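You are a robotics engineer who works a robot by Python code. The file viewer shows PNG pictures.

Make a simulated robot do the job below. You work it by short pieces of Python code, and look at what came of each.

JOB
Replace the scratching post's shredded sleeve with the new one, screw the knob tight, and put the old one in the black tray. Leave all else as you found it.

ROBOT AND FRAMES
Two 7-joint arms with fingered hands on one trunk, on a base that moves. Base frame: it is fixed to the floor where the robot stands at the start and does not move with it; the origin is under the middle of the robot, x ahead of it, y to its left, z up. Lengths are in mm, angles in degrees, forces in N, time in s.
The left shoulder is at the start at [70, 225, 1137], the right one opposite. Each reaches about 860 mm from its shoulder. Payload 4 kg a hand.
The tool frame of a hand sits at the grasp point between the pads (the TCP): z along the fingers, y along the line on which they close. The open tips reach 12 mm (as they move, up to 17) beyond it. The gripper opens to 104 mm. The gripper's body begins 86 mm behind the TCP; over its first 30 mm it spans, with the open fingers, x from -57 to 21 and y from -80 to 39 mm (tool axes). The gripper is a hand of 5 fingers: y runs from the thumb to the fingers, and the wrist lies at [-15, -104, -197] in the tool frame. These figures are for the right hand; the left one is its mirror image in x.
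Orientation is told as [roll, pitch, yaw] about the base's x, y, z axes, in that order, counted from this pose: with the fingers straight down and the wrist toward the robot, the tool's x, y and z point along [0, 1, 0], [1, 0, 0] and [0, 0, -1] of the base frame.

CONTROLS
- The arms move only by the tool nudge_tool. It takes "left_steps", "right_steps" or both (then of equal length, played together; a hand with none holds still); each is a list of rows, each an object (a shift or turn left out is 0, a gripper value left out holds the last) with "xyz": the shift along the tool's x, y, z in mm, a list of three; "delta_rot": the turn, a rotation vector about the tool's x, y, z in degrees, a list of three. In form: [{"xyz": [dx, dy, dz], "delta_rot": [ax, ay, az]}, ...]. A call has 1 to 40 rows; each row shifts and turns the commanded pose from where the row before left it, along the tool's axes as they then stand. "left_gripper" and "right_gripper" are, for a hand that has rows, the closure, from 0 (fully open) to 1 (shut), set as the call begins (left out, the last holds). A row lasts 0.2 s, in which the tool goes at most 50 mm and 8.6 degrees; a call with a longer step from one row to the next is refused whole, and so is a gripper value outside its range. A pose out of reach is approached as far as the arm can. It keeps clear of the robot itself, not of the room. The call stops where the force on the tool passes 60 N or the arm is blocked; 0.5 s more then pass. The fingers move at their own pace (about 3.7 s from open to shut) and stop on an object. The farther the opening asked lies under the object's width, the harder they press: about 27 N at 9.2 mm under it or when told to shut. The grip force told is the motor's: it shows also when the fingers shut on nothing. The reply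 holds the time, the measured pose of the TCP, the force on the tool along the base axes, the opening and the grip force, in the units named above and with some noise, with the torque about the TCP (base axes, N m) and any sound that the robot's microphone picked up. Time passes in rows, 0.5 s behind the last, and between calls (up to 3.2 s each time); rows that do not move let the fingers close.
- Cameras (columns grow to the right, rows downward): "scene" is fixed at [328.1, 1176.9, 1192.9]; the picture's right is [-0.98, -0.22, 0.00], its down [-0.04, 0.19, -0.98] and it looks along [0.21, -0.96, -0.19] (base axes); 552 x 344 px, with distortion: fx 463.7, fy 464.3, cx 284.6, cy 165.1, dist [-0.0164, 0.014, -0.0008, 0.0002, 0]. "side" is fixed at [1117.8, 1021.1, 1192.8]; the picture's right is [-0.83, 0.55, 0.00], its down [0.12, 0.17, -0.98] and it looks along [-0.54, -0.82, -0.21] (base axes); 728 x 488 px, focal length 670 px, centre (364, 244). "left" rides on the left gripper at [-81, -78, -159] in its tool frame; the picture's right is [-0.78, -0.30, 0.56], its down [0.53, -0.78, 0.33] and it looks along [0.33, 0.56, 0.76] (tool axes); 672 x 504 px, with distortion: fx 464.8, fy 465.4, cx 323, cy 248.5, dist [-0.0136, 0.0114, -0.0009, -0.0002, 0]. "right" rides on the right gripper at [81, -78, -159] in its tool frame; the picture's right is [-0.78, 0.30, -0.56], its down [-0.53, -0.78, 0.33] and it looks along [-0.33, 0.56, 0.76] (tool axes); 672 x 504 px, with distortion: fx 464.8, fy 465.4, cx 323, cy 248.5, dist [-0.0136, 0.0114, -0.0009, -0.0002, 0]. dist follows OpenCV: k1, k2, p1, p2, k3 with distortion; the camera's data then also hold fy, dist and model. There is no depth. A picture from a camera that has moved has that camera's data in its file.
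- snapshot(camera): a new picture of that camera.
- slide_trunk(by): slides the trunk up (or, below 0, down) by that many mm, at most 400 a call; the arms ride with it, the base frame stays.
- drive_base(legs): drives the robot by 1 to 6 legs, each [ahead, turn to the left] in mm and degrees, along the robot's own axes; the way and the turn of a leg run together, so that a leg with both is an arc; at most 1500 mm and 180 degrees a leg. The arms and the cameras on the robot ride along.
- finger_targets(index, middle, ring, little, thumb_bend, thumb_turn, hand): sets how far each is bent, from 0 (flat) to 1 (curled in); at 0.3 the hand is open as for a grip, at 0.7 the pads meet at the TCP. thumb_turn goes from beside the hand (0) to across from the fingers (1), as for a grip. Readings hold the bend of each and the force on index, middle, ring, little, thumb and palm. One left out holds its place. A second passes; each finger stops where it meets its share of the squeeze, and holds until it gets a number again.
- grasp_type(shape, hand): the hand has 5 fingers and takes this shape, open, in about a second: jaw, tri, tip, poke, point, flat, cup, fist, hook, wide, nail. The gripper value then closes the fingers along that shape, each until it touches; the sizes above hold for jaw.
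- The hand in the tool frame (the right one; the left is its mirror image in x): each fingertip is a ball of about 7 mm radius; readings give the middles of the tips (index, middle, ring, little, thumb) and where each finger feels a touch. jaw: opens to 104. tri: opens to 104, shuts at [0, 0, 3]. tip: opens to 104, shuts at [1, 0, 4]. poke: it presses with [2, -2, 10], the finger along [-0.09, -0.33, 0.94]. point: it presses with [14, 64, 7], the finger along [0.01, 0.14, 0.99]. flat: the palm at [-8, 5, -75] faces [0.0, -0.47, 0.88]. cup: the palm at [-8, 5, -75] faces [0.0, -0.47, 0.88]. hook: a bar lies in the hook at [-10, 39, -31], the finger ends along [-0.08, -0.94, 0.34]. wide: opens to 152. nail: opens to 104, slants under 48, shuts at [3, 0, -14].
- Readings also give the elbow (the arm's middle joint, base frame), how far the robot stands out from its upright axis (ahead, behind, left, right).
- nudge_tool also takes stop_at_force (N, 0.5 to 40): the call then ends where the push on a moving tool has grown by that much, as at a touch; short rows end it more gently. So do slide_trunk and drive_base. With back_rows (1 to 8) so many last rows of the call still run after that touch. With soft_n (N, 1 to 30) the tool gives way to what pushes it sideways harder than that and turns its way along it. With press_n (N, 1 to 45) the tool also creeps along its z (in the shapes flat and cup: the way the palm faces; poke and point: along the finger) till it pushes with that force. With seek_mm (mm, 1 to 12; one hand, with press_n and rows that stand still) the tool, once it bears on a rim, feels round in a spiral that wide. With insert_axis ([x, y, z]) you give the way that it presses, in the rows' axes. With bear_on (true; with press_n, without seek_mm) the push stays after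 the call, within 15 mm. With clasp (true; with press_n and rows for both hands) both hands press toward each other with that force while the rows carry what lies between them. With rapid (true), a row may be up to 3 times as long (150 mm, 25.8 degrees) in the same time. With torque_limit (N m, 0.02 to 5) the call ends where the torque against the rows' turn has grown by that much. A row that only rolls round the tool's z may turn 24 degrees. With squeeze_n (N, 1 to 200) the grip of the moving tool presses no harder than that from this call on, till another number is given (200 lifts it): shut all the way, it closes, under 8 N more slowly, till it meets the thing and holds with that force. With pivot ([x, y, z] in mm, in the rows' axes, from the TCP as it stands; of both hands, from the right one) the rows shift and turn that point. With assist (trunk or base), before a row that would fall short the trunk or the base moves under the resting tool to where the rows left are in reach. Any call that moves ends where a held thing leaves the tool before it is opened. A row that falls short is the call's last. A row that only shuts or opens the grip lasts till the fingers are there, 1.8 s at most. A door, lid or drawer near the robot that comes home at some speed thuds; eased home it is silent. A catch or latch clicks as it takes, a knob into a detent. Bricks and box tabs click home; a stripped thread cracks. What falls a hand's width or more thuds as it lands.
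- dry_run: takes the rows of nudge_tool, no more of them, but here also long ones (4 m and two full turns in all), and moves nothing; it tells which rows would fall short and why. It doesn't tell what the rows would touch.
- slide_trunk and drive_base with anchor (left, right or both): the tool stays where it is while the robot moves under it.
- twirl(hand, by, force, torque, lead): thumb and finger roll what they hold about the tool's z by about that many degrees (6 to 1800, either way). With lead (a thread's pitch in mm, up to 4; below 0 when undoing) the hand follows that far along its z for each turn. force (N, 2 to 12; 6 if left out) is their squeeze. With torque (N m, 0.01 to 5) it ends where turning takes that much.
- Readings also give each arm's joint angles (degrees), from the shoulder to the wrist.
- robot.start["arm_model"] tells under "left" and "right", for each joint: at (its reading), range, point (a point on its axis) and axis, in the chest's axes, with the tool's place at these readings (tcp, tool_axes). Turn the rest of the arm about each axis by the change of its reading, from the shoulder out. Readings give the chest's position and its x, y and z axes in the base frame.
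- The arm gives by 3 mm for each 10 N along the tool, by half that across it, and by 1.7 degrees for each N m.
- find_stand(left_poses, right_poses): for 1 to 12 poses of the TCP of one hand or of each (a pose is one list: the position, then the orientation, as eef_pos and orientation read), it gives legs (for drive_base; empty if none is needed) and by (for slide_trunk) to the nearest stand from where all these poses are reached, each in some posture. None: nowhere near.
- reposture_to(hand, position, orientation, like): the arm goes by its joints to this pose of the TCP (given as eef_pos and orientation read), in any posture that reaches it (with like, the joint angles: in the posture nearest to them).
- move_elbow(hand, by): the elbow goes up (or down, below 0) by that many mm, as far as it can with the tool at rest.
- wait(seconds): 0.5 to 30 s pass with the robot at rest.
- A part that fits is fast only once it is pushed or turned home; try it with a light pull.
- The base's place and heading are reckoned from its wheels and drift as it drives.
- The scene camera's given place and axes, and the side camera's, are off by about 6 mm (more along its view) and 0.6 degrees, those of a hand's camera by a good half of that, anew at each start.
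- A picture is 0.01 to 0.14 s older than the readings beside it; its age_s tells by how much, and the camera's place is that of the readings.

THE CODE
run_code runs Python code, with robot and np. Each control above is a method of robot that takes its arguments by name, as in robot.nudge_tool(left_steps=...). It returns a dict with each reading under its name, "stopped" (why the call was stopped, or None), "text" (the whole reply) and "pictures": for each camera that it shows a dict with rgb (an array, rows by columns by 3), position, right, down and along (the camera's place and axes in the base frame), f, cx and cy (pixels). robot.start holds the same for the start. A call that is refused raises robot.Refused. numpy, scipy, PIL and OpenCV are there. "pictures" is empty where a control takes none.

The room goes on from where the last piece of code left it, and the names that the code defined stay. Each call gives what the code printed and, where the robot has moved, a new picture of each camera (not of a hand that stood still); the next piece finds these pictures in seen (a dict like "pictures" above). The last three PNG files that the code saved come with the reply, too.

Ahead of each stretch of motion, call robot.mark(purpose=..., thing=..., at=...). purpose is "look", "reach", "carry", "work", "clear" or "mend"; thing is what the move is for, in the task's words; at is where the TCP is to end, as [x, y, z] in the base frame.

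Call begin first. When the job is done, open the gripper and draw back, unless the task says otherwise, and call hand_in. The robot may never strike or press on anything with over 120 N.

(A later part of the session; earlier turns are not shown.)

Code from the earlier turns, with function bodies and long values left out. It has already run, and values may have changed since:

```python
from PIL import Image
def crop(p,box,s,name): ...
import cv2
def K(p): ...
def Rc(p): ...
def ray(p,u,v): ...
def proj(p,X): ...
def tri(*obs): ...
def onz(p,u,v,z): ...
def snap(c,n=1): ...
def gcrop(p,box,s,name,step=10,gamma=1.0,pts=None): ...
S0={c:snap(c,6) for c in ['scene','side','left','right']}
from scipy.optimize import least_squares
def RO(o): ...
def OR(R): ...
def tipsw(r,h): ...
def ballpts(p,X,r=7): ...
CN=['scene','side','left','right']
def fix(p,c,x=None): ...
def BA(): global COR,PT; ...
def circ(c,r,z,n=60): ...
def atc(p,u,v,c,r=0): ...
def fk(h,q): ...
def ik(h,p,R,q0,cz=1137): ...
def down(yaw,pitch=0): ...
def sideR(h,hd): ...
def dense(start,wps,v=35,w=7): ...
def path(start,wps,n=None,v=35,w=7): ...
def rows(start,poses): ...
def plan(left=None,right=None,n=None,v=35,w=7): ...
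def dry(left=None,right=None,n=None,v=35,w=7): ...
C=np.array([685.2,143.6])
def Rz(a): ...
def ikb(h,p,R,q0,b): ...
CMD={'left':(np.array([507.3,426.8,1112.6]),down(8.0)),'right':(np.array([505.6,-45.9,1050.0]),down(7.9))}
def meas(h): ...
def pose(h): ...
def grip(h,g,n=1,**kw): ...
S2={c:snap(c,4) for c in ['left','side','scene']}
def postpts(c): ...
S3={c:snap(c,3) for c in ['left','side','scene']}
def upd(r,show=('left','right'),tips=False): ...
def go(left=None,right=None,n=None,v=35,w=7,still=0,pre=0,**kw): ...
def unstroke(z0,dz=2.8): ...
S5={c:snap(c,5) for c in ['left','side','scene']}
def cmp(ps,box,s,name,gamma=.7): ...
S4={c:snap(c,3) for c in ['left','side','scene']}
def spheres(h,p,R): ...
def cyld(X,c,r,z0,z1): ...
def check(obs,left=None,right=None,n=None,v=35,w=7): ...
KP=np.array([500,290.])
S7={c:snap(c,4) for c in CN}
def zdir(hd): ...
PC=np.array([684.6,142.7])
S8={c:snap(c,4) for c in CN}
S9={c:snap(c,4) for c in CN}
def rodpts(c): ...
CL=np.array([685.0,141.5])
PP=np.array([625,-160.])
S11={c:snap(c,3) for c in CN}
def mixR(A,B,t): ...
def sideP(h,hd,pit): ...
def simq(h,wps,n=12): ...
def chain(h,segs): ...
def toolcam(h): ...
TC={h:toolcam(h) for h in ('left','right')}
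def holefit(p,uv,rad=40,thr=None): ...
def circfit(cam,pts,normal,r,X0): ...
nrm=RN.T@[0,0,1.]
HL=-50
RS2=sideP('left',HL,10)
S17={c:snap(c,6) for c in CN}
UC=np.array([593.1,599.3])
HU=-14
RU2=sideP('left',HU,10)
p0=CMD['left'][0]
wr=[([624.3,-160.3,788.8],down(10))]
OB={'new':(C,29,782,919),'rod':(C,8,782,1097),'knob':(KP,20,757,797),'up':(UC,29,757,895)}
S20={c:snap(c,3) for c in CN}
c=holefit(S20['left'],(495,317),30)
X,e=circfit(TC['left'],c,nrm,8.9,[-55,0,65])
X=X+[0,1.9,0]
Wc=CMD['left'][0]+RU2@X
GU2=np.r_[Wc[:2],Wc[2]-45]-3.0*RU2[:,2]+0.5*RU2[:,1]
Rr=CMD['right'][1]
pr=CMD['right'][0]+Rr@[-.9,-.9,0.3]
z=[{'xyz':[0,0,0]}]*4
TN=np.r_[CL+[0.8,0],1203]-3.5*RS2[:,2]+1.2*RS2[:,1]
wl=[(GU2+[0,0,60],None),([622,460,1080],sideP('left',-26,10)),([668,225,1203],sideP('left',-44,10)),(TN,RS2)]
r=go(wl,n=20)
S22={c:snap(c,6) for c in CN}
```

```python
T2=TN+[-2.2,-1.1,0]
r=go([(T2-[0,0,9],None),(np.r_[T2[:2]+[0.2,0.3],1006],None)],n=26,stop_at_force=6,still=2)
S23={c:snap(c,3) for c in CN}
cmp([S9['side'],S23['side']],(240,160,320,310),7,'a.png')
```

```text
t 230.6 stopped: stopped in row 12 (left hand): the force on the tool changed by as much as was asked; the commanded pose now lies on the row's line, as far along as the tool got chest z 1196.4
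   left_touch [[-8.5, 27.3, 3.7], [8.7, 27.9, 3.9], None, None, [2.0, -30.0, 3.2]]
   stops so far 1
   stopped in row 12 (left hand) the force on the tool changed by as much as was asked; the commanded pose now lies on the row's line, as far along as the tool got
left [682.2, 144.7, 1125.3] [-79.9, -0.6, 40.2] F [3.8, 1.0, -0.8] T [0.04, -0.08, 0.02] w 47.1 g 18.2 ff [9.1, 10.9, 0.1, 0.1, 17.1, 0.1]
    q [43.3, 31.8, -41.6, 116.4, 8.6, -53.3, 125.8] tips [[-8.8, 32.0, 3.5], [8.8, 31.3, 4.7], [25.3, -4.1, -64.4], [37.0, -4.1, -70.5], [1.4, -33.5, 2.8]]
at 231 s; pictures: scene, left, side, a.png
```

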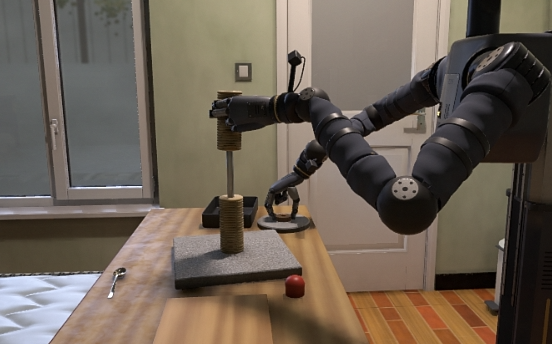

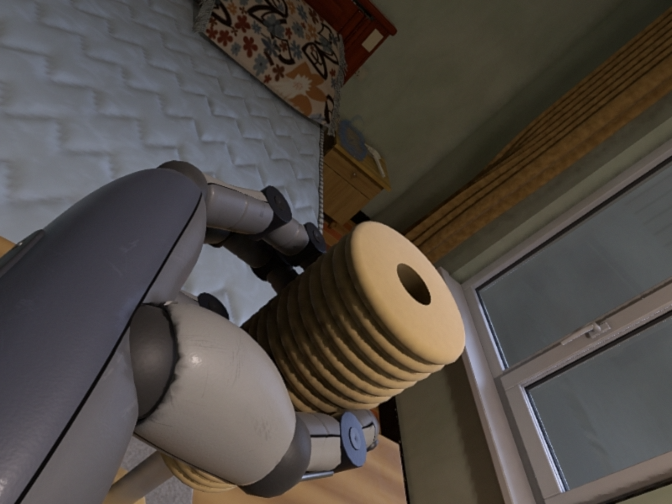

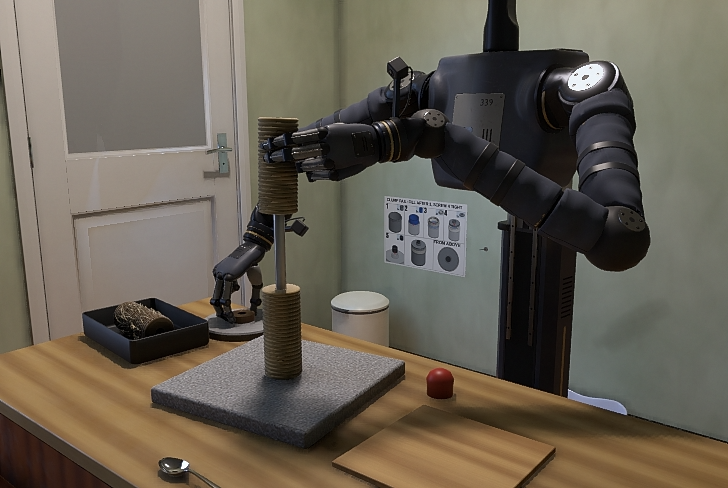

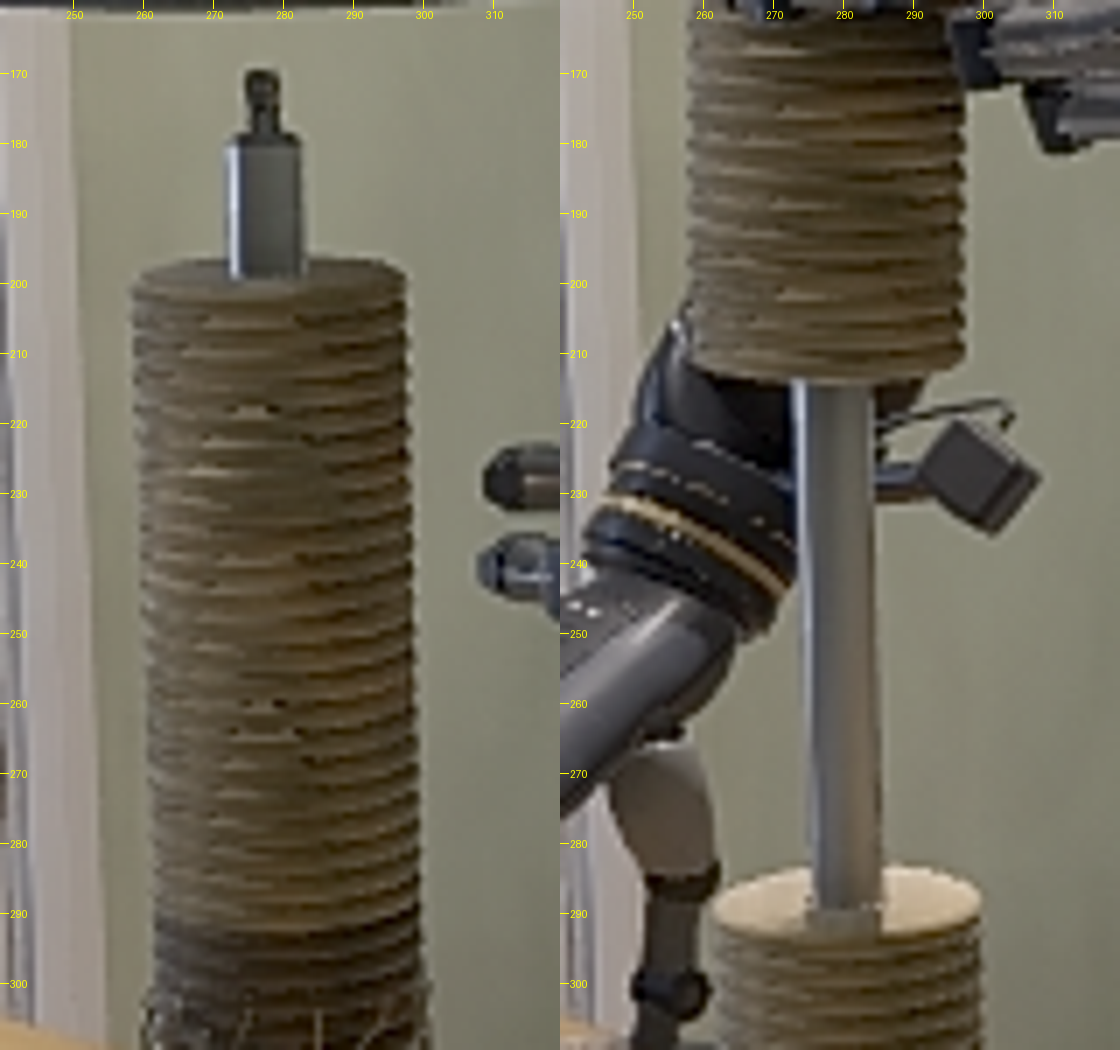

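```python
CMD['left']=(CMD['left'][0],RO([-79.85,-0.4,40.15])); p0=CMD['left'][0].copy()
r=go([(p0+[2.0,0.5,-6],None),(np.r_[p0[:2]+[2.2,0.7],1006],RS2)],n=18,stop_at_force=6,still=2)
S23={c:snap(c,3) for c in CN}
cmp([S9['side'],S23['side']],(240,160,320,310),7,'a.png')
```

```text
t 236.1 stopped: None chest z 1196.7
   left_mean force [3.16, -0.17, 0.29]
   left_touch [[-9.4, 27.7, 4.1], [9.0, 26.8, 3.8], None, None, [-0.3, -28.8, 3.5]]
   stops so far 1
left [683.3, 143.6, 1010.5] [-79.9, 0.2, 40.0] F [4.2, -0.5, -0.1] T [-0.01, 0.03, 0.02] w 46.5 g 17.4 ff [9.3, 10.0, 0.1, 0.0, 16.7, 0.0]
    q [28.9, 29.7, -41.5, 108.7, -5.1, -37.8, 129.4] tips [[-8.6, 31.8, 4.1], [8.8, 31.3, 4.7], [25.3, -4.1, -64.4], [37.0, -4.1, -70.5], [-0.1, -34.3, 3.5]]
   err left [-1.1 -1.8  4.5] [-0.1  0.2 -0. ]
at 236 s; pictures: scene, left, side, a.png
```

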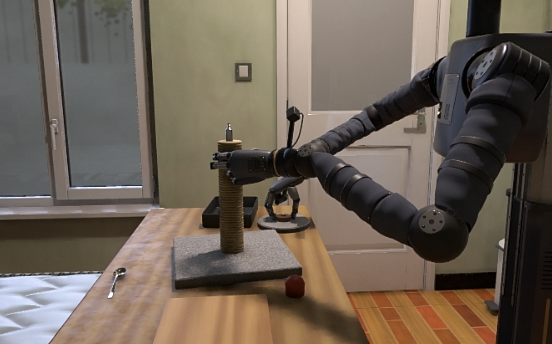

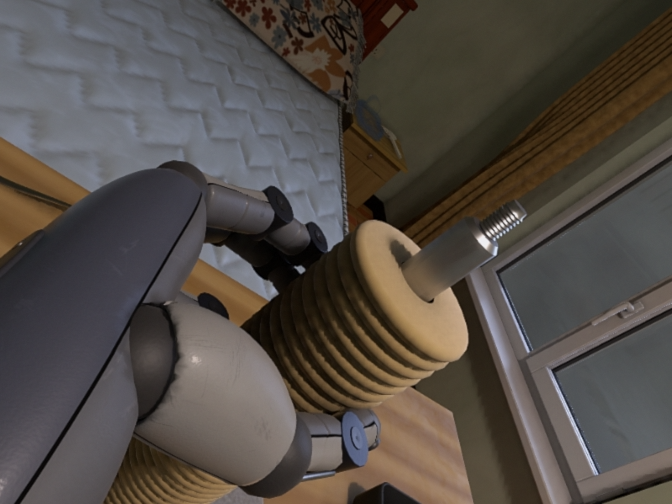

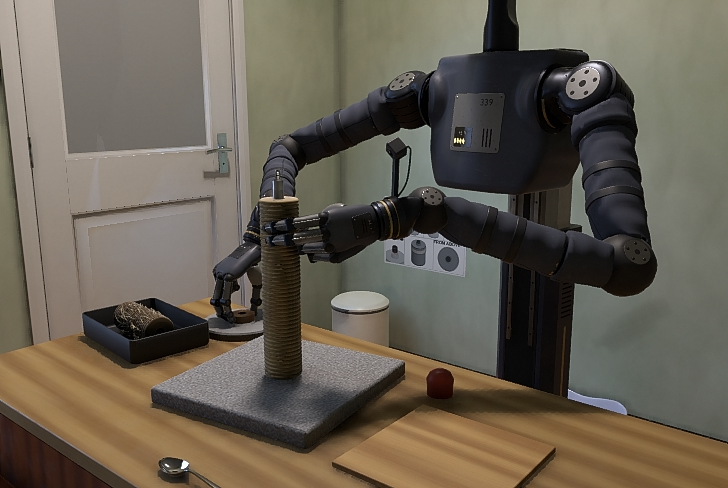

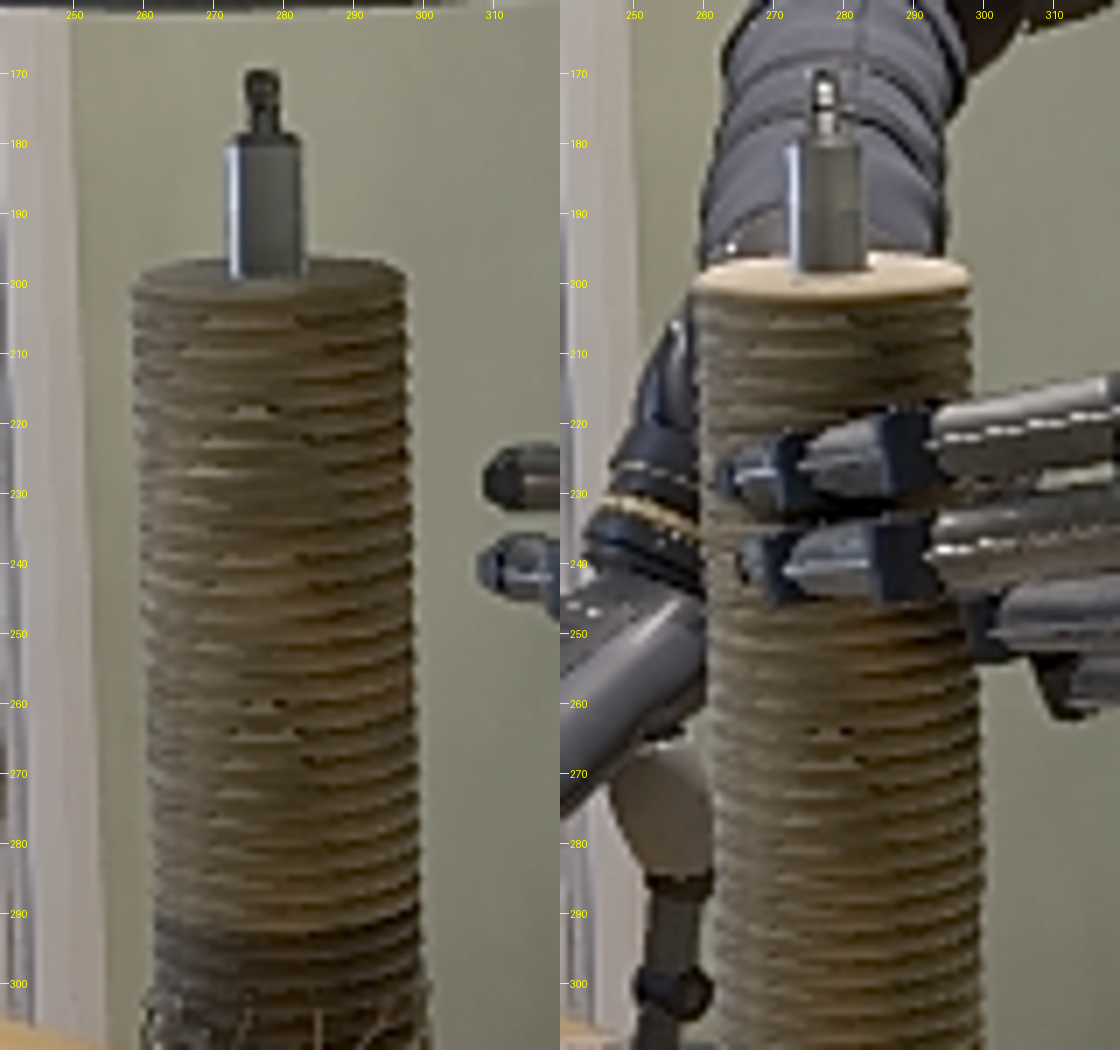

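```python
robot.mark(purpose='clear',thing='upper sleeve',at=[640,195,1005])
r=grip('left',0.2)
CMD['left']=(meas('left')[0],RS2); p0=CMD['left'][0]
wl=[(p0-62*zdir(HL)+[0,0,-4],RS2),([560,265,950],mixR(RS2,down(5),.3)),([503,289,850],down(5)),([500,290.4,812],down(5))]
wr=[([*PP,860],down(10)),([632,-120,1020],down(15)),([658,20,1142],down(27)),([*PC,1140],down(35))]
OB={'post':(C,29,782,1056),'rod':(C,8,782,1097),'knob':(KP,20,757,797)}
check(OB,wl,wr,n=21); r=dry(wl,wr,n=21); simq('left',wl,7)
if 'every row' in r['text']:
    robot.mark(purpose='carry',thing='platform',at=[685,143,1086])
    r=go(wl,wr,n=21)
S24={c:snap(c,6) for c in CN}
gcrop(S24['side'],(210,115,345,215),9,'a.png',gamma=.7)
gcrop(S24['scene'],(185,90,275,150),13,'b.png',gamma=.7)
```

```text
t 237.8 stopped: None chest z 1196.1
   left_mean force [1.0, 0.2, 0.32]
   stops so far 1
left [682.3, 143.1, 1009.2] [-79.7, 0.2, 39.9] F [0.0, 1.0, -0.3] T [-0.01, 0.01, -0.03] w 84.4 g 0.1 ff [0.0, 0.0, 0.1, 0.0, 0.0, 0.1]
    q [28.8, 29.8, -41.6, 108.8, -5.1, -37.8, 129.3] tips [[-7.7, 49.0, 4.0], [7.5, 49.0, 4.7], [24.8, -6.4, -55.8], [36.4, -8.0, -62.6], [0.0, -50.2, 2.6]]
hands [208, 213, 224, 241, 262, 286, 313, 327, 319, 312, 303, 294, 286, 280, 273, 265, 247, 236, 235, 244, 249]
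left post [-2, 6, 26, 47, 69, 90, 109, 121, 126, 132, 136, 140, 143, 146, 148, 150, 149, 147, 146, 148, 148]
left rod [18, 27, 47, 68, 90, 111, 130, 142, 147, 153, 157, 161, 164, 167, 169, 171, 170, 168, 167, 169, 169]
left knob [185, 182, 177, 177, 172, 163, 144, 131, 122, 115, 108, 103, 96, 89, 82, 74, 65, 53, 35, 17, 11]
right post [226, 225, 224, 224, 222, 221, 221, 211, 199, 184, 171, 155, 139, 124, 109, 92, 76, 69, 67, 66, 67]
right rod [247, 246, 245, 245, 243, 239, 235, 232, 220, 204, 186, 168, 150, 130, 107, 82, 58, 39, 31, 34, 38]
21 rows: every row is in reach
left fingertips at the last pose, as now bent (base frame): [[549.0, 287.0, 807.0], [548.0, 302.0, 807.0], [492.0, 315.0, 867.0], [489.0, 326.0, 874.0], [450.0, 286.0, 808.0]]
right fingertips at the last pose, as now bent (base frame): [[700.0, 163.0, 1137.0], [708.0, 147.0, 1137.0], [695.0, 118.0, 1207.0], [701.0, 108.0, 1212.0], [660.0, 124.0, 1138.0]]
    [ 645.  188. 1006.] [ 22.  39. -37. 116.  -4. -35. 132.] 0.0 [192. 449. 957.]
    [589. 242. 977.] [ 21.  59. -41. 122.   6. -31. 127.] 0.0 [ 146.  522. 1032.]
    [551. 269. 940.] [ 26.  70. -49. 125.  15. -31. 114.] 0.0 [ 131.  548. 1086.]
    [531. 278. 917.] [ 35.  72. -57. 127.  26. -39.  95.] 0.0 [ 140.  553. 1103.]
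    [516. 284. 894.] [ 41.  69. -62. 127.  32. -52.  79.] 0.0 [ 160.  549. 1099.]
    [505. 288. 861.] [ 45.  62. -67. 126.  30. -66.  68.] 0.0 [ 190.  536. 1081.]
    [500. 290. 812.] [ 41.  59. -71. 121.  24. -64.  67.] 0.0 [ 193.  527. 1062.]
t 242.5 stopped: None chest z 1194.7
   right_touch [[7.9, 20.1, 4.4], [-7.1, 18.3, 4.1], None, None, [0.1, -24.9, 3.4]]
   stops so far 1
left [500.4, 292.0, 812.8] [0.0, 0.3, 4.8] F [-0.1, 0.3, -0.2] T [0.01, 0.02, 0.0] w 84.4 g 0.1 ff [0.1, 0.0, 0.0, 0.0, 0.0, 0.0]
    q [42.0, 59.6, -71.2, 121.3, 24.2, -64.2, 67.0] tips [[-7.7, 49.0, 4.0], [7.5, 49.0, 4.7], [25.5, -7.2, -55.6], [36.1, -7.7, -62.0], [0.0, -50.2, 2.6]]
right [686.3, 140.6, 1142.7] [-0.3, -0.3, 35.0] F [-0.1, -0.7, -1.6] T [-0.02, 0.0, 0.02] w 34.7 g 17.1 ff [9.9, 7.3, 0.1, 0.0, 16.9, 0.0]
    q [93.5, 9.3, -68.1, 73.0, 65.0, -81.7, 33.9] tips [[7.9, 24.1, 3.9], [-9.0, 22.2, 3.8], [-24.4, -4.8, -65.7], [-37.2, -5.6, -71.5], [-0.2, -30.8, 3.0]]
   err left [0.4 1.6 0.8] [-0.   0.3 -0.2]
   err right [ 1.7 -2.1  2.7] [-0.1 -0.4 -0. ]
at 243 s; pictures: scene, right, left, side, a.png, b.png
```

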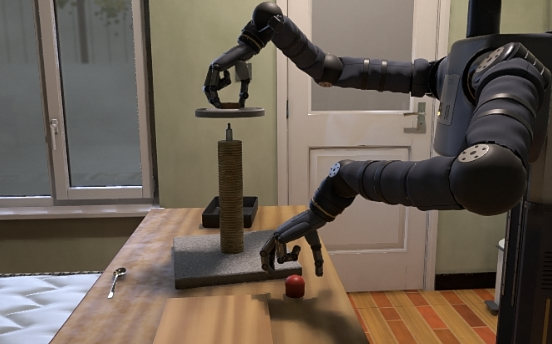

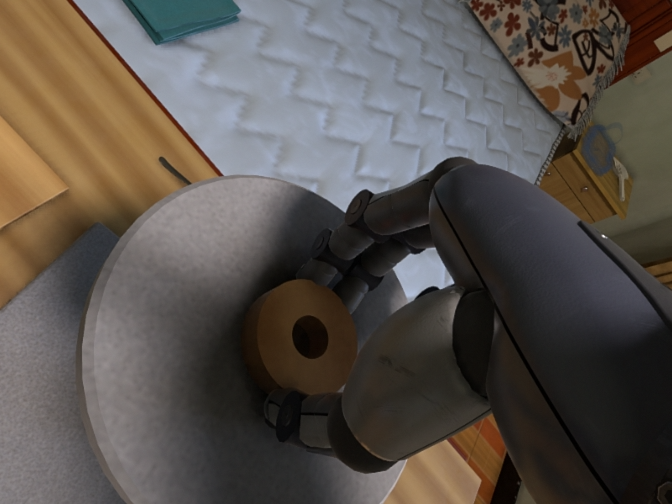

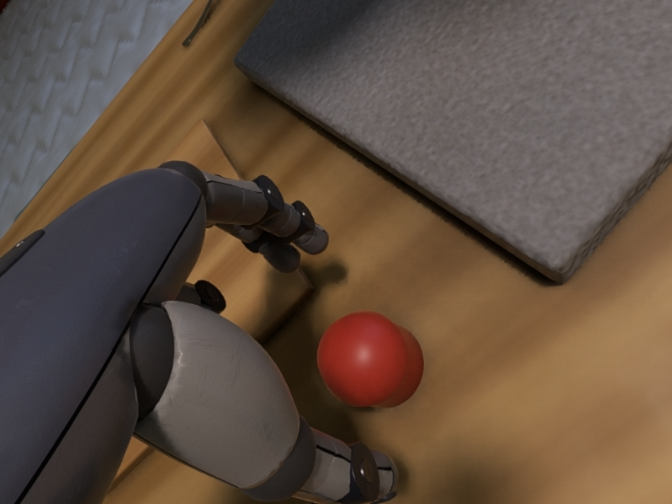

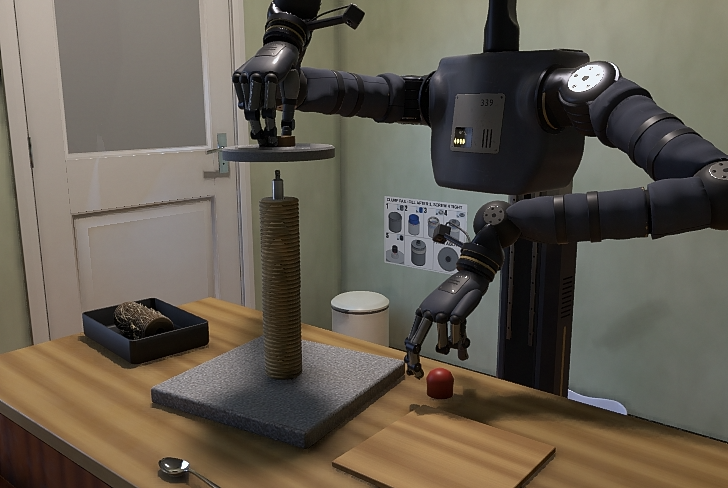

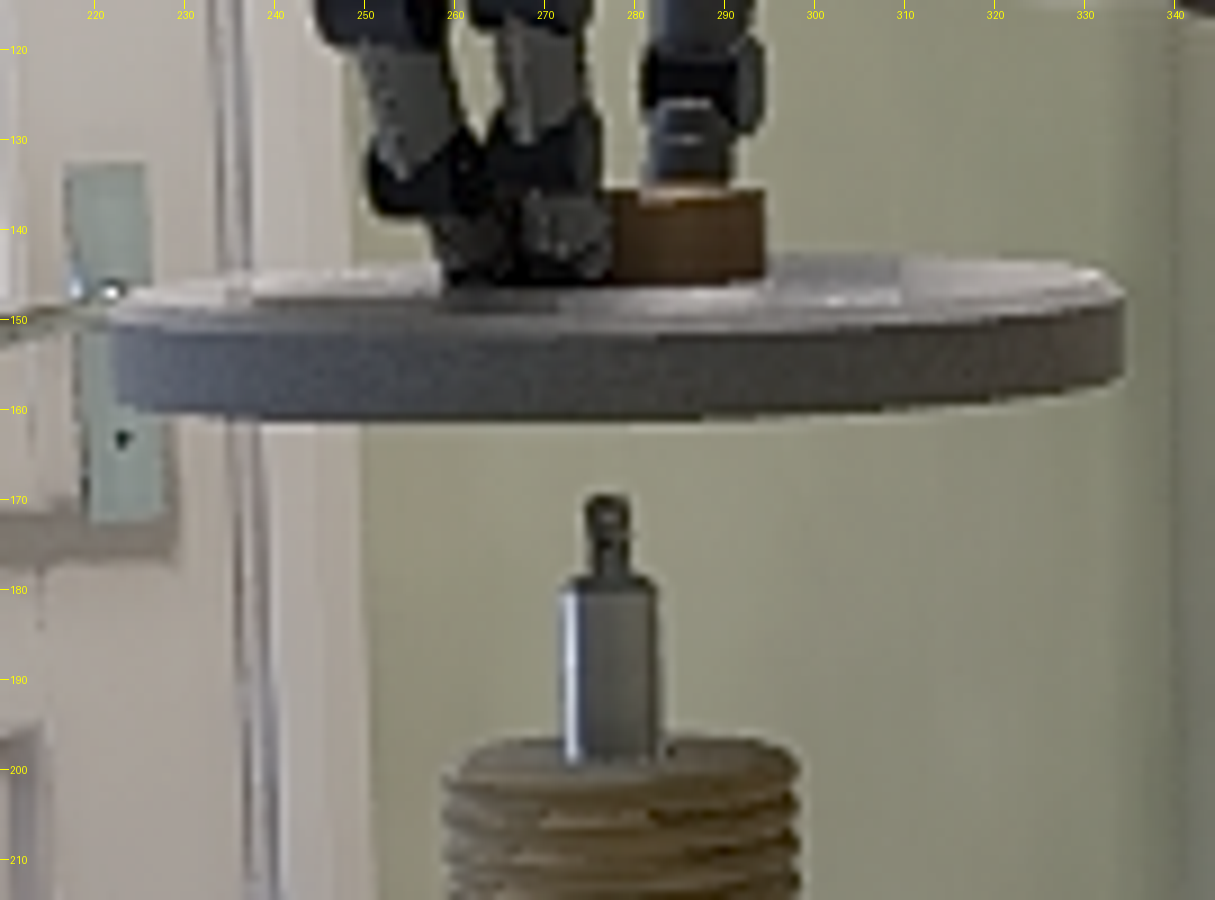

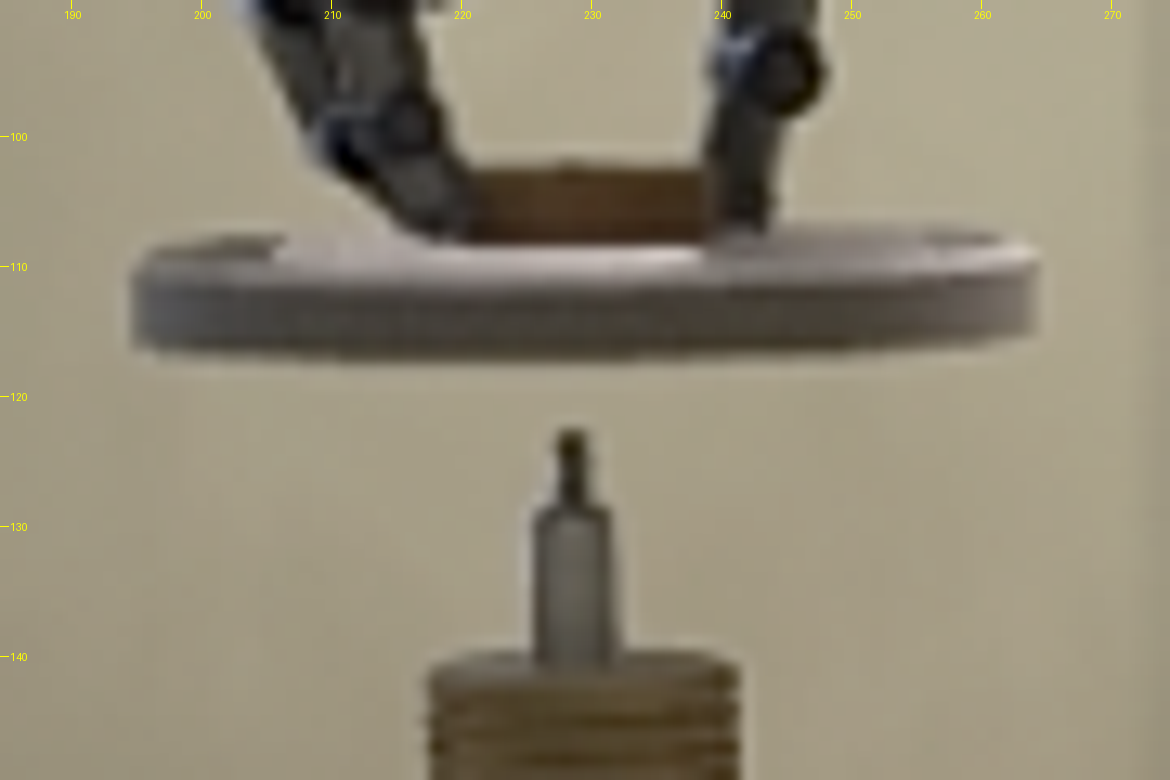

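```python
def knobfit(p,X0):
    a=p['rgb'].astype(float); m=((a[...,0]>1.9*a[...,1])&(a[...,0]>1.9*a[...,2])&(a[...,0]>25)&(a[...,1]<1.35*a[...,2]+6)).astype(np.uint8)
    m=cv2.morphologyEx(m,cv2.MORPH_OPEN,np.ones((3,3)))
    c=max(cv2.findContours(m,cv2.RETR_EXTERNAL,cv2.CHAIN_APPROX_NONE)[0],key=cv2.contourArea)[:,0,:].astype(float)
    u0=c[:,0].min(); c=c[c[:,0]<u0+45]
    cam=TC['left']; D=np.array([ray(cam,*x)[1] for x in c]); o=cam['position']
    s=least_squares(lambda X:np.linalg.norm(np.cross(D,X-o),axis=1)-20.0,X0,loss='cauchy',f_scale=.3)
    return s.x.round(1),proj(cam,s.x).round(1),np.median(abs(s.fun)).round(2)
for nm,S in (('S2',S2),('S3',S3),('S5',S5),('S7',S7),('now',S24)): print(nm,knobfit(S['left'],[0,0,20]))
```

```text
S2 (array([ 0.9, -2.1, 44.8]), array([[377. , 360.6]]), np.float64(0.16))
S3 (array([2.5, 2.5, 0.6]), array([[319.2, 336.1]]), np.float64(0.44))
S5 (array([3.3, 2.9, 3.3]), array([[321. , 337.2]]), np.float64(0.33))
S7 (array([ -6.3,  -6. , -13.4]), array([[322.9, 337.8]]), np.float64(0.58))
now (array([ 9. ,  4.2, 44.8]), array([[358.8, 356.4]]), np.float64(0.29))
at 243 s; pictures: none, as the robot has not moved
```

```python
def kn(X): return np.vstack([ballpts(TC['left'],np.array(X,float),20.2),proj(TC['left'],circ(X,19.7,X[2]+18.7,30))])
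ims=[]
for S,X in ((S2,[0.9,-2.1,44.8]),(S7,[0.5,-2,-2.5]),(S24,[-1,-2.4,36])):
    gcrop(S['left'],(250,275,450,425),3,'/tmp/t.bmp',gamma=.7,pts=kn(X),step=20); ims.append(np.array(Image.open('/tmp/t.bmp')))
Image.fromarray(np.hstack(ims)).save('a.png')
```

```text
at 243 s; pictures: a.png
```

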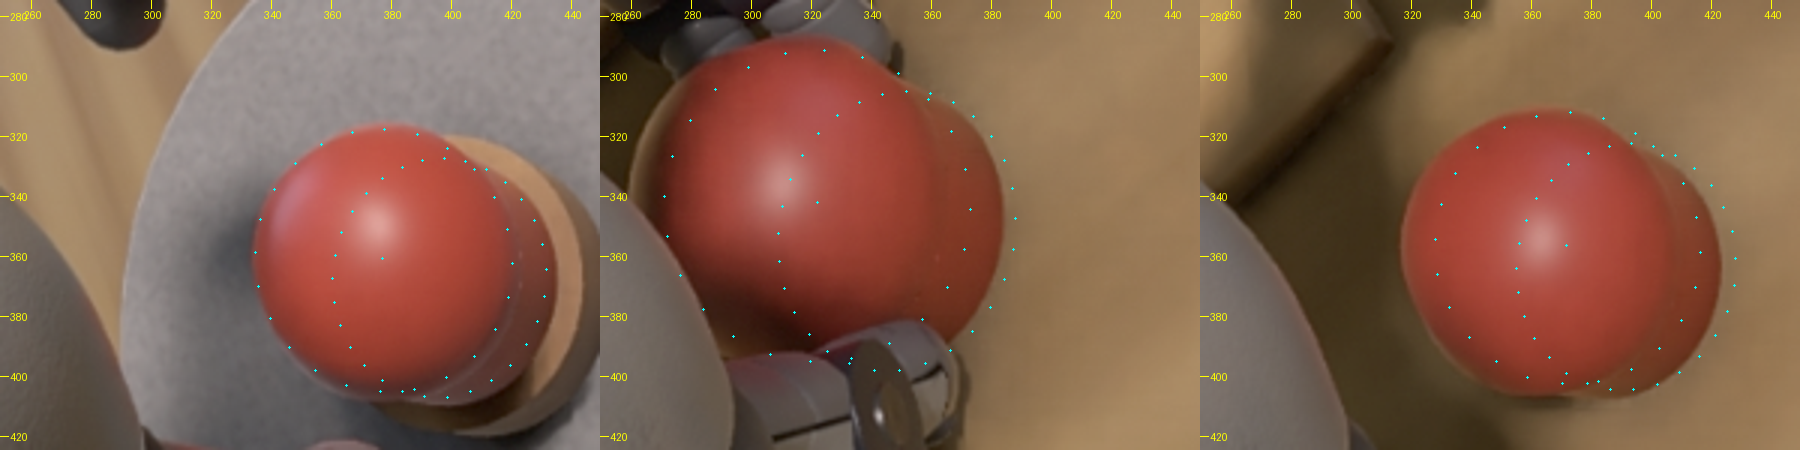

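```python
P2=PC+[3.6,0.6]
KG=np.array([498.8,290.6,775.0])
r=go([(KG+[0,0,20],None),(KG,None)],[([*P2,1130],None),([*P2,1077],None)],n=14,stop_at_force=5,still=2,left_gripper=0.4)
S25={c:snap(c,3) for c in CN}
cmp([S8['side'],S25['side']],(215,140,345,220),5,'a.png')
```

```text
t 246.0 stopped: stopped in row 14 (right hand): the force on the tool changed by as much as was asked; the commanded pose now lies on the row's line, as far along as the tool got chest z 1198.8
   right_touch [[8.8, 19.3, 3.7], [-6.8, 18.0, 3.9], None, None, [0.4, -26.1, 3.2]]
   stops so far 1
   stopped in row 14 (right hand) the force on the tool changed by as much as was asked; the commanded pose now lies on the row's line, as far along as the tool got
left [498.8, 290.2, 777.8] [-0.1, 0.3, 4.8] F [0.7, -0.3, -0.2] T [-0.04, -0.02, -0.01] w 61.2 g 0.1 ff [0.1, 0.1, 0.0, 0.0, 0.1, 0.0]
    q [39.5, 58.1, -73.8, 117.1, 19.5, -60.0, 69.3] tips [[-8.6, 37.7, 4.2], [7.8, 38.3, 4.3], [25.5, -7.2, -55.6], [36.1, -7.7, -62.0], [0.8, -39.7, 2.7]]
right [689.3, 141.7, 1082.2] [-0.1, -0.3, 34.9] F [-1.4, -0.7, -0.3] T [-0.03, 0.03, -0.01] w 35.2 g 16.9 ff [9.4, 7.5, 0.2, 0.0, 18.1, 0.0]
    q [87.8, 10.7, -71.3, 75.8, 61.2, -76.8, 35.9] tips [[9.4, 24.0, 4.8], [-9.0, 22.2, 3.8], [-24.4, -4.8, -65.7], [-37.2, -5.6, -71.5], [-0.2, -30.8, 3.0]]
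at 246 s; pictures: scene, right, left, side, a.png
```

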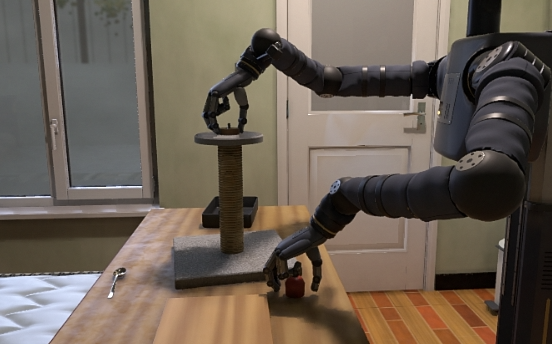

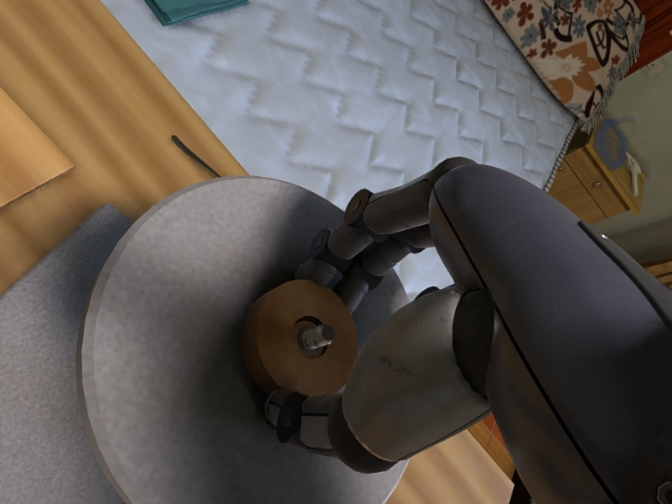

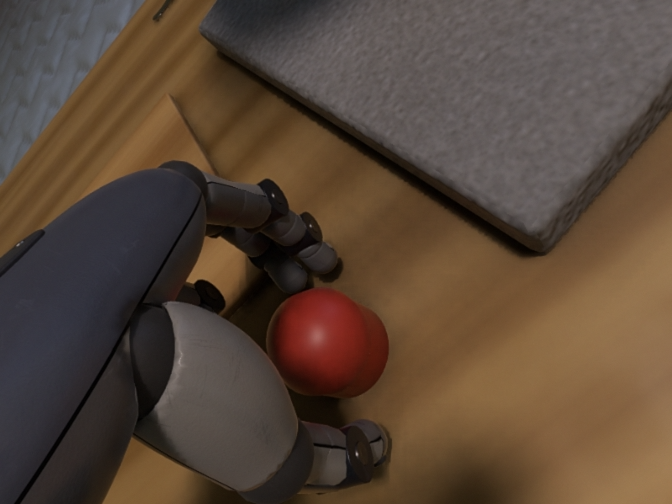

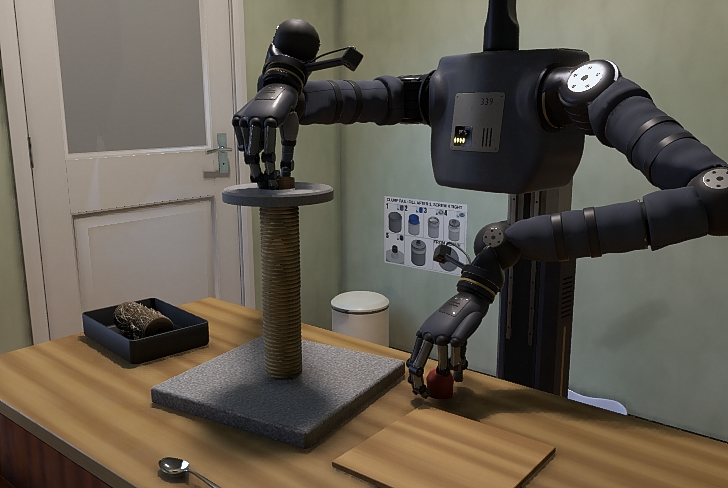

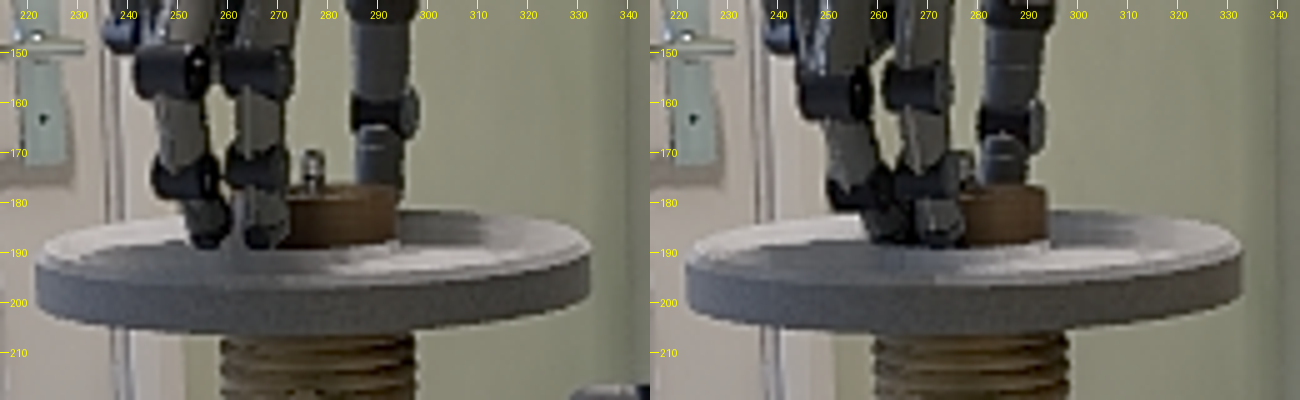

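```python
robot.mark(purpose='reach',thing='knob',at=[499,290,776])
pl0=CMD['left'][0].copy(); pr0=CMD['right'][0].copy()
r=go([(pl0+[0.3,0,-1.8],down(5))],[(pr0,None)],n=1,still=7,left_gripper=0.79,right_gripper=0.35)
assert r['left_gripper_force']>12
robot.mark(purpose='carry',thing='knob',at=[685,142,1109])
pl0=CMD['left'][0].copy()
wl=[(pl0+[0,0,60],None),([515,283,1020],down(18)),([590,230,1135],down(42)),([685.3,142.4,1122],down(70))]
wr=[(pr0+[0,0,45],None),([620,20,1135],down(24)),([530,-130,1070],down(10))]
OB={'plat':(C,80,1055,1071),'post':(C,29,782,1086),'rod':(C,5,782,1097)}
check(OB,wl,wr,n=20); r=dry(wl,wr,n=20)
if 'every row' in r['text']: r=go(wl,wr,n=20)
S26={c:snap(c,8) for c in ['left','side','scene']}
cmp([S0['side'],S26['side']],(245,120,310,195),10,'a.png')
cmp([S0['scene'],S26['scene']],(205,92,250,142),14,'b.png')
```

```text
t 248.0 stopped: None chest z 1198.8
   left_mean force [0.05, 0.03, 0.05]
   left_touch [[-7.7, 18.4, 3.9], [6.8, 19.3, 4.1], None, None, [0.2, -19.2, 1.0]]
   right_mean force [0.21, 0.1, 0.23]
   stops so far 1
left [497.6, 290.8, 775.3] [-0.3, 0.3, 4.8] F [0.5, 0.1, 1.5] T [0.01, 0.01, -0.05] w 28.7 g 21.3 ff [10.5, 10.6, 0.1, 0.1, 21.4, 0.1]
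    q [39.2, 57.9, -73.9, 116.9, 19.1, -59.8, 69.5] tips [[-10.3, 21.7, 4.4], [8.9, 23.2, 4.5], [24.9, -5.9, -63.7], [36.0, -6.9, -69.8], [0.1, -24.2, 3.6]]
right [689.6, 141.8, 1082.0] [-0.2, -0.4, 34.8] F [0.1, -0.3, 0.2] T [-0.02, 0.01, -0.05] w 68.4 g 0.0 ff [0.0, 0.0, 0.1, 0.0, 0.1, 0.0]
    q [87.7, 10.7, -71.3, 75.9, 61.1, -76.7, 36.0] tips [[8.7, 40.8, 4.2], [-9.3, 40.6, 4.3], [-25.9, -7.7, -55.3], [-36.4, -7.7, -61.6], [0.2, -42.4, 3.2]]
   err left [-1.5  0.6 -0.7] [-0.3  0.3 -0.2]
   err right [ 0.3  0.1 -0.2] [-0.  -0.1 -0.1]
hands [239, 236, 231, 213, 196, 182, 160, 135, 113, 92, 77, 71, 78, 95, 105, 110, 122, 140, 157, 166]
left plat [185, 175, 163, 148, 132, 120, 113, 101, 94, 90, 87, 78, 73, 67, 57, 49, 43, 39, 35, 33]
left post [149, 149, 149, 150, 150, 150, 149, 147, 145, 141, 134, 126, 114, 101, 85, 69, 48, 34, 25, 20]
left rod [173, 173, 173, 174, 174, 174, 173, 171, 169, 165, 157, 149, 136, 120, 103, 85, 60, 40, 33, 28]
right plat [0, 16, 36, 42, 43, 44, 45, 45, 46, 52, 61, 74, 87, 102, 118, 135, 151, 166, 177, 183]
right post [0, 8, 26, 27, 28, 29, 34, 44, 58, 75, 93, 111, 129, 147, 164, 180, 196, 213, 226, 232]
right rod [24, 25, 33, 27, 23, 28, 39, 55, 73, 92, 111, 131, 150, 166, 184, 201, 218, 236, 249, 255]
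20 rows: every row is in reach
left fingertips at the last pose, as now bent (base frame): [[701.0, 160.0, 1117.0], [684.0, 168.0, 1117.0], [659.0, 146.0, 1185.0], [649.0, 149.0, 1190.0], [677.0, 121.0, 1118.0]]
right fingertips at the last pose, as now bent (base frame): [[568.0, -113.0, 1067.0], [572.0, -131.0, 1067.0], [527.0, -155.0, 1126.0], [528.0, -166.0, 1133.0], [488.0, -136.0, 1069.0]]
t 252.6 stopped: None chest z 1198.5
   left_touch [[-6.2, 17.5, 3.7], [5.4, 19.2, 4.0], None, None, [0.0, -19.8, 1.9]]
   stops so far 1
left [685.1, 142.1, 1120.7] [0.0, -0.2, 70.0] F [1.3, 0.1, 0.1] T [0.02, 0.01, 0.01] w 29.0 g 20.8 ff [10.0, 11.6, 0.1, 0.1, 20.1, 0.1]
    q [109.4, 1.6, -100.6, 60.3, 78.0, -108.2, 113.2] tips [[-8.6, 21.4, 3.1], [7.6, 23.0, 4.1], [24.8, -3.9, -65.7], [37.2, -6.5, -70.3], [-0.4, -25.2, 2.0]]
right [531.6, -128.7, 1069.4] [0.1, 0.2, 10.1] F [0.6, -0.6, -0.8] T [-0.01, 0.01, 0.0] w 68.4 g 0.1 ff [0.0, 0.0, 0.1, 0.1, 0.1, 0.0]
    q [80.5, 59.3, -62.9, 136.3, 65.0, -94.6, 68.5] tips [[8.7, 40.8, 4.2], [-9.3, 40.6, 4.3], [-25.9, -7.7, -55.3], [-36.4, -7.7, -61.6], [0.2, -42.4, 3.2]]
   err left [-0.2 -0.3 -1.3] [ 0.2 -0.1 -0. ]
   err right [ 1.6  1.3 -0.6] [0.1 0.2 0.1]
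at 253 s; pictures: scene, right, left, side, a.png, b.png
```

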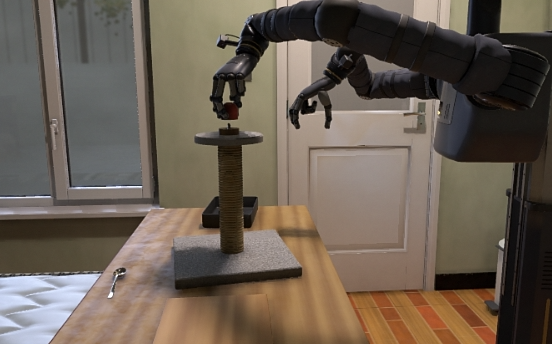

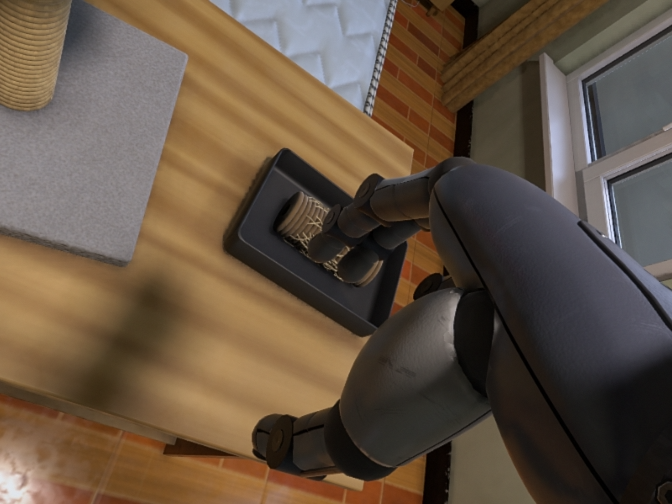

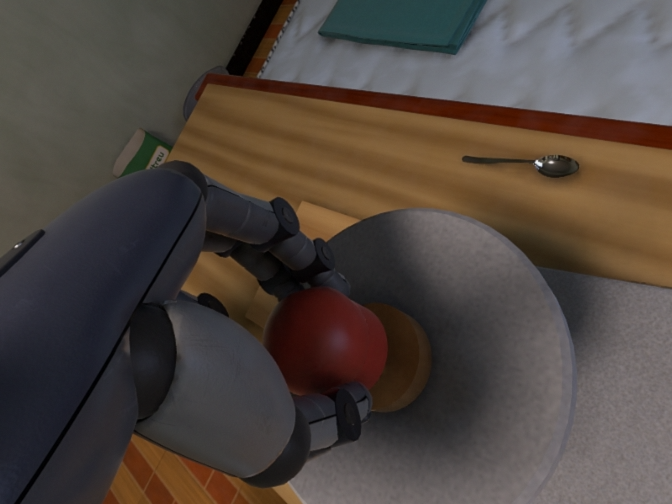

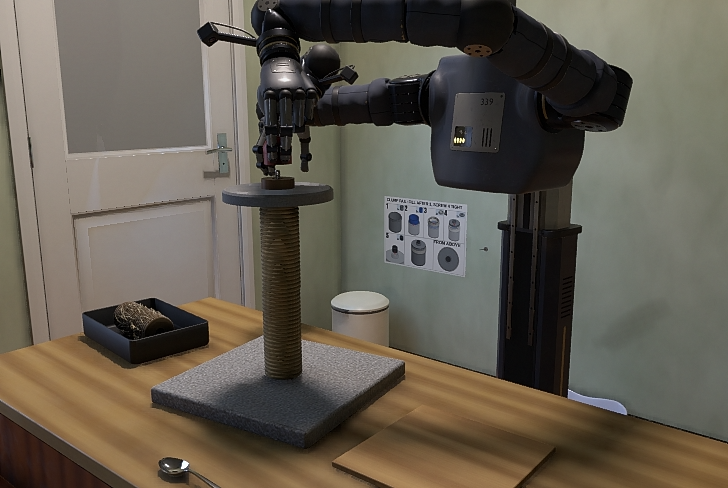

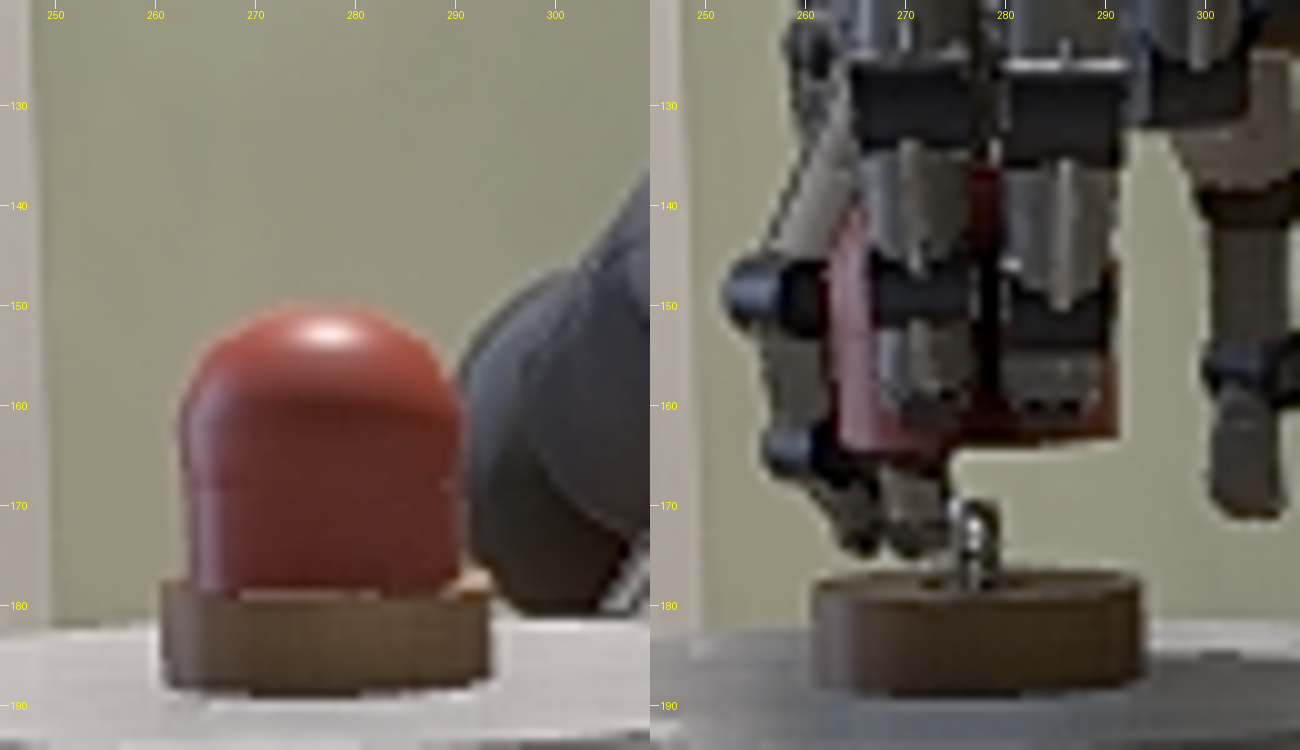

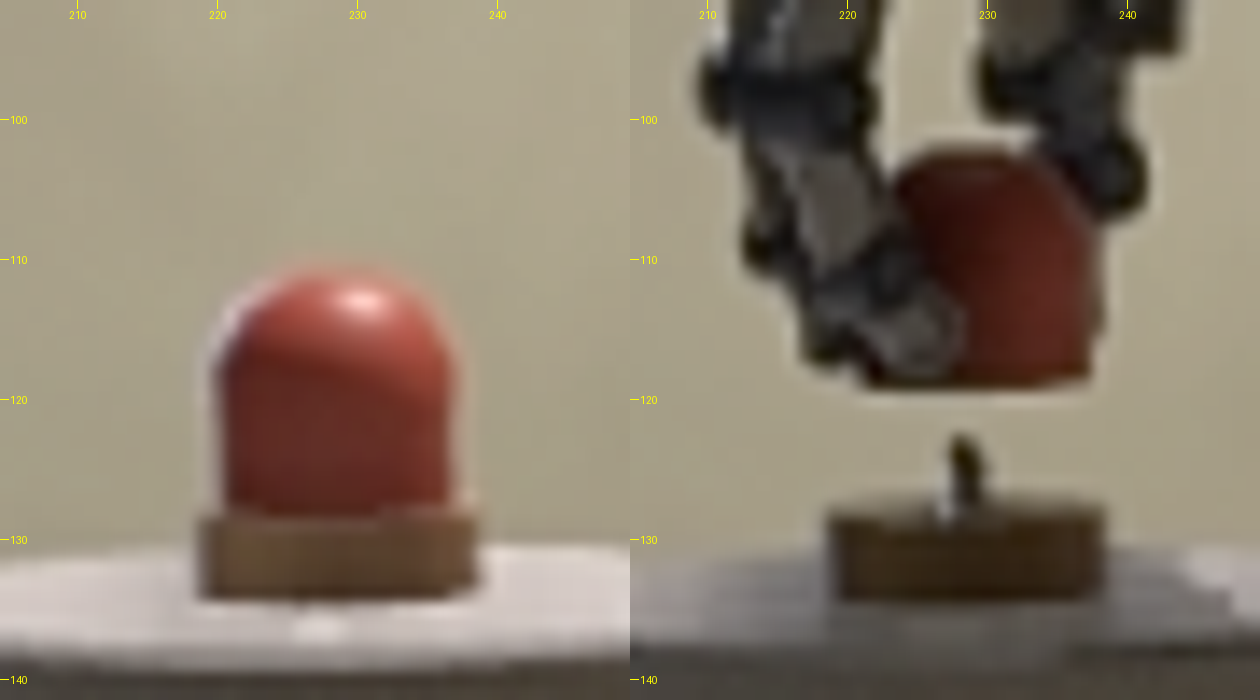

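```python
K2=np.array([686.5,142.9])
r=go([([*K2,1118],None),([*K2,1103],None)],n=12,stop_at_force=3,still=2)
S27={c:snap(c,5) for c in ['left','side','scene']}
cmp([S4['side'],S27['side']],(245,125,310,195),10,'a.png')
cmp([S0['scene'],S27['scene']],(205,92,250,142),14,'b.png')
```

```text
t 255.6 stopped: stopped in row 12 (left hand): the force on the tool changed by as much as was asked; the commanded pose now lies on the row's line, as far along as the tool got chest z 1198.4
   left_touch [[-7.4, 17.1, 4.1], [6.8, 18.4, 2.7], None, None, [0.2, -19.6, 1.9]]
   stops so far 1
   stopped in row 12 (left hand) the force on the tool changed by as much as was asked; the commanded pose now lies on the row's line, as far along as the tool got
left [686.3, 141.9, 1105.3] [-0.1, 0.1, 70.1] F [-0.5, 0.1, 0.9] T [0.04, -0.03, 0.03] w 29.6 g 22.2 ff [10.6, 11.0, 0.0, 0.0, 20.8, 0.0]
    q [107.7, 2.1, -100.7, 61.1, 77.1, -107.2, 114.3] tips [[-8.6, 21.4, 3.1], [7.9, 22.2, 2.9], [24.8, -3.9, -65.7], [37.2, -6.5, -70.3], [-0.3, -25.2, 2.8]]
at 256 s; pictures: scene, left, side, a.png, b.png
```

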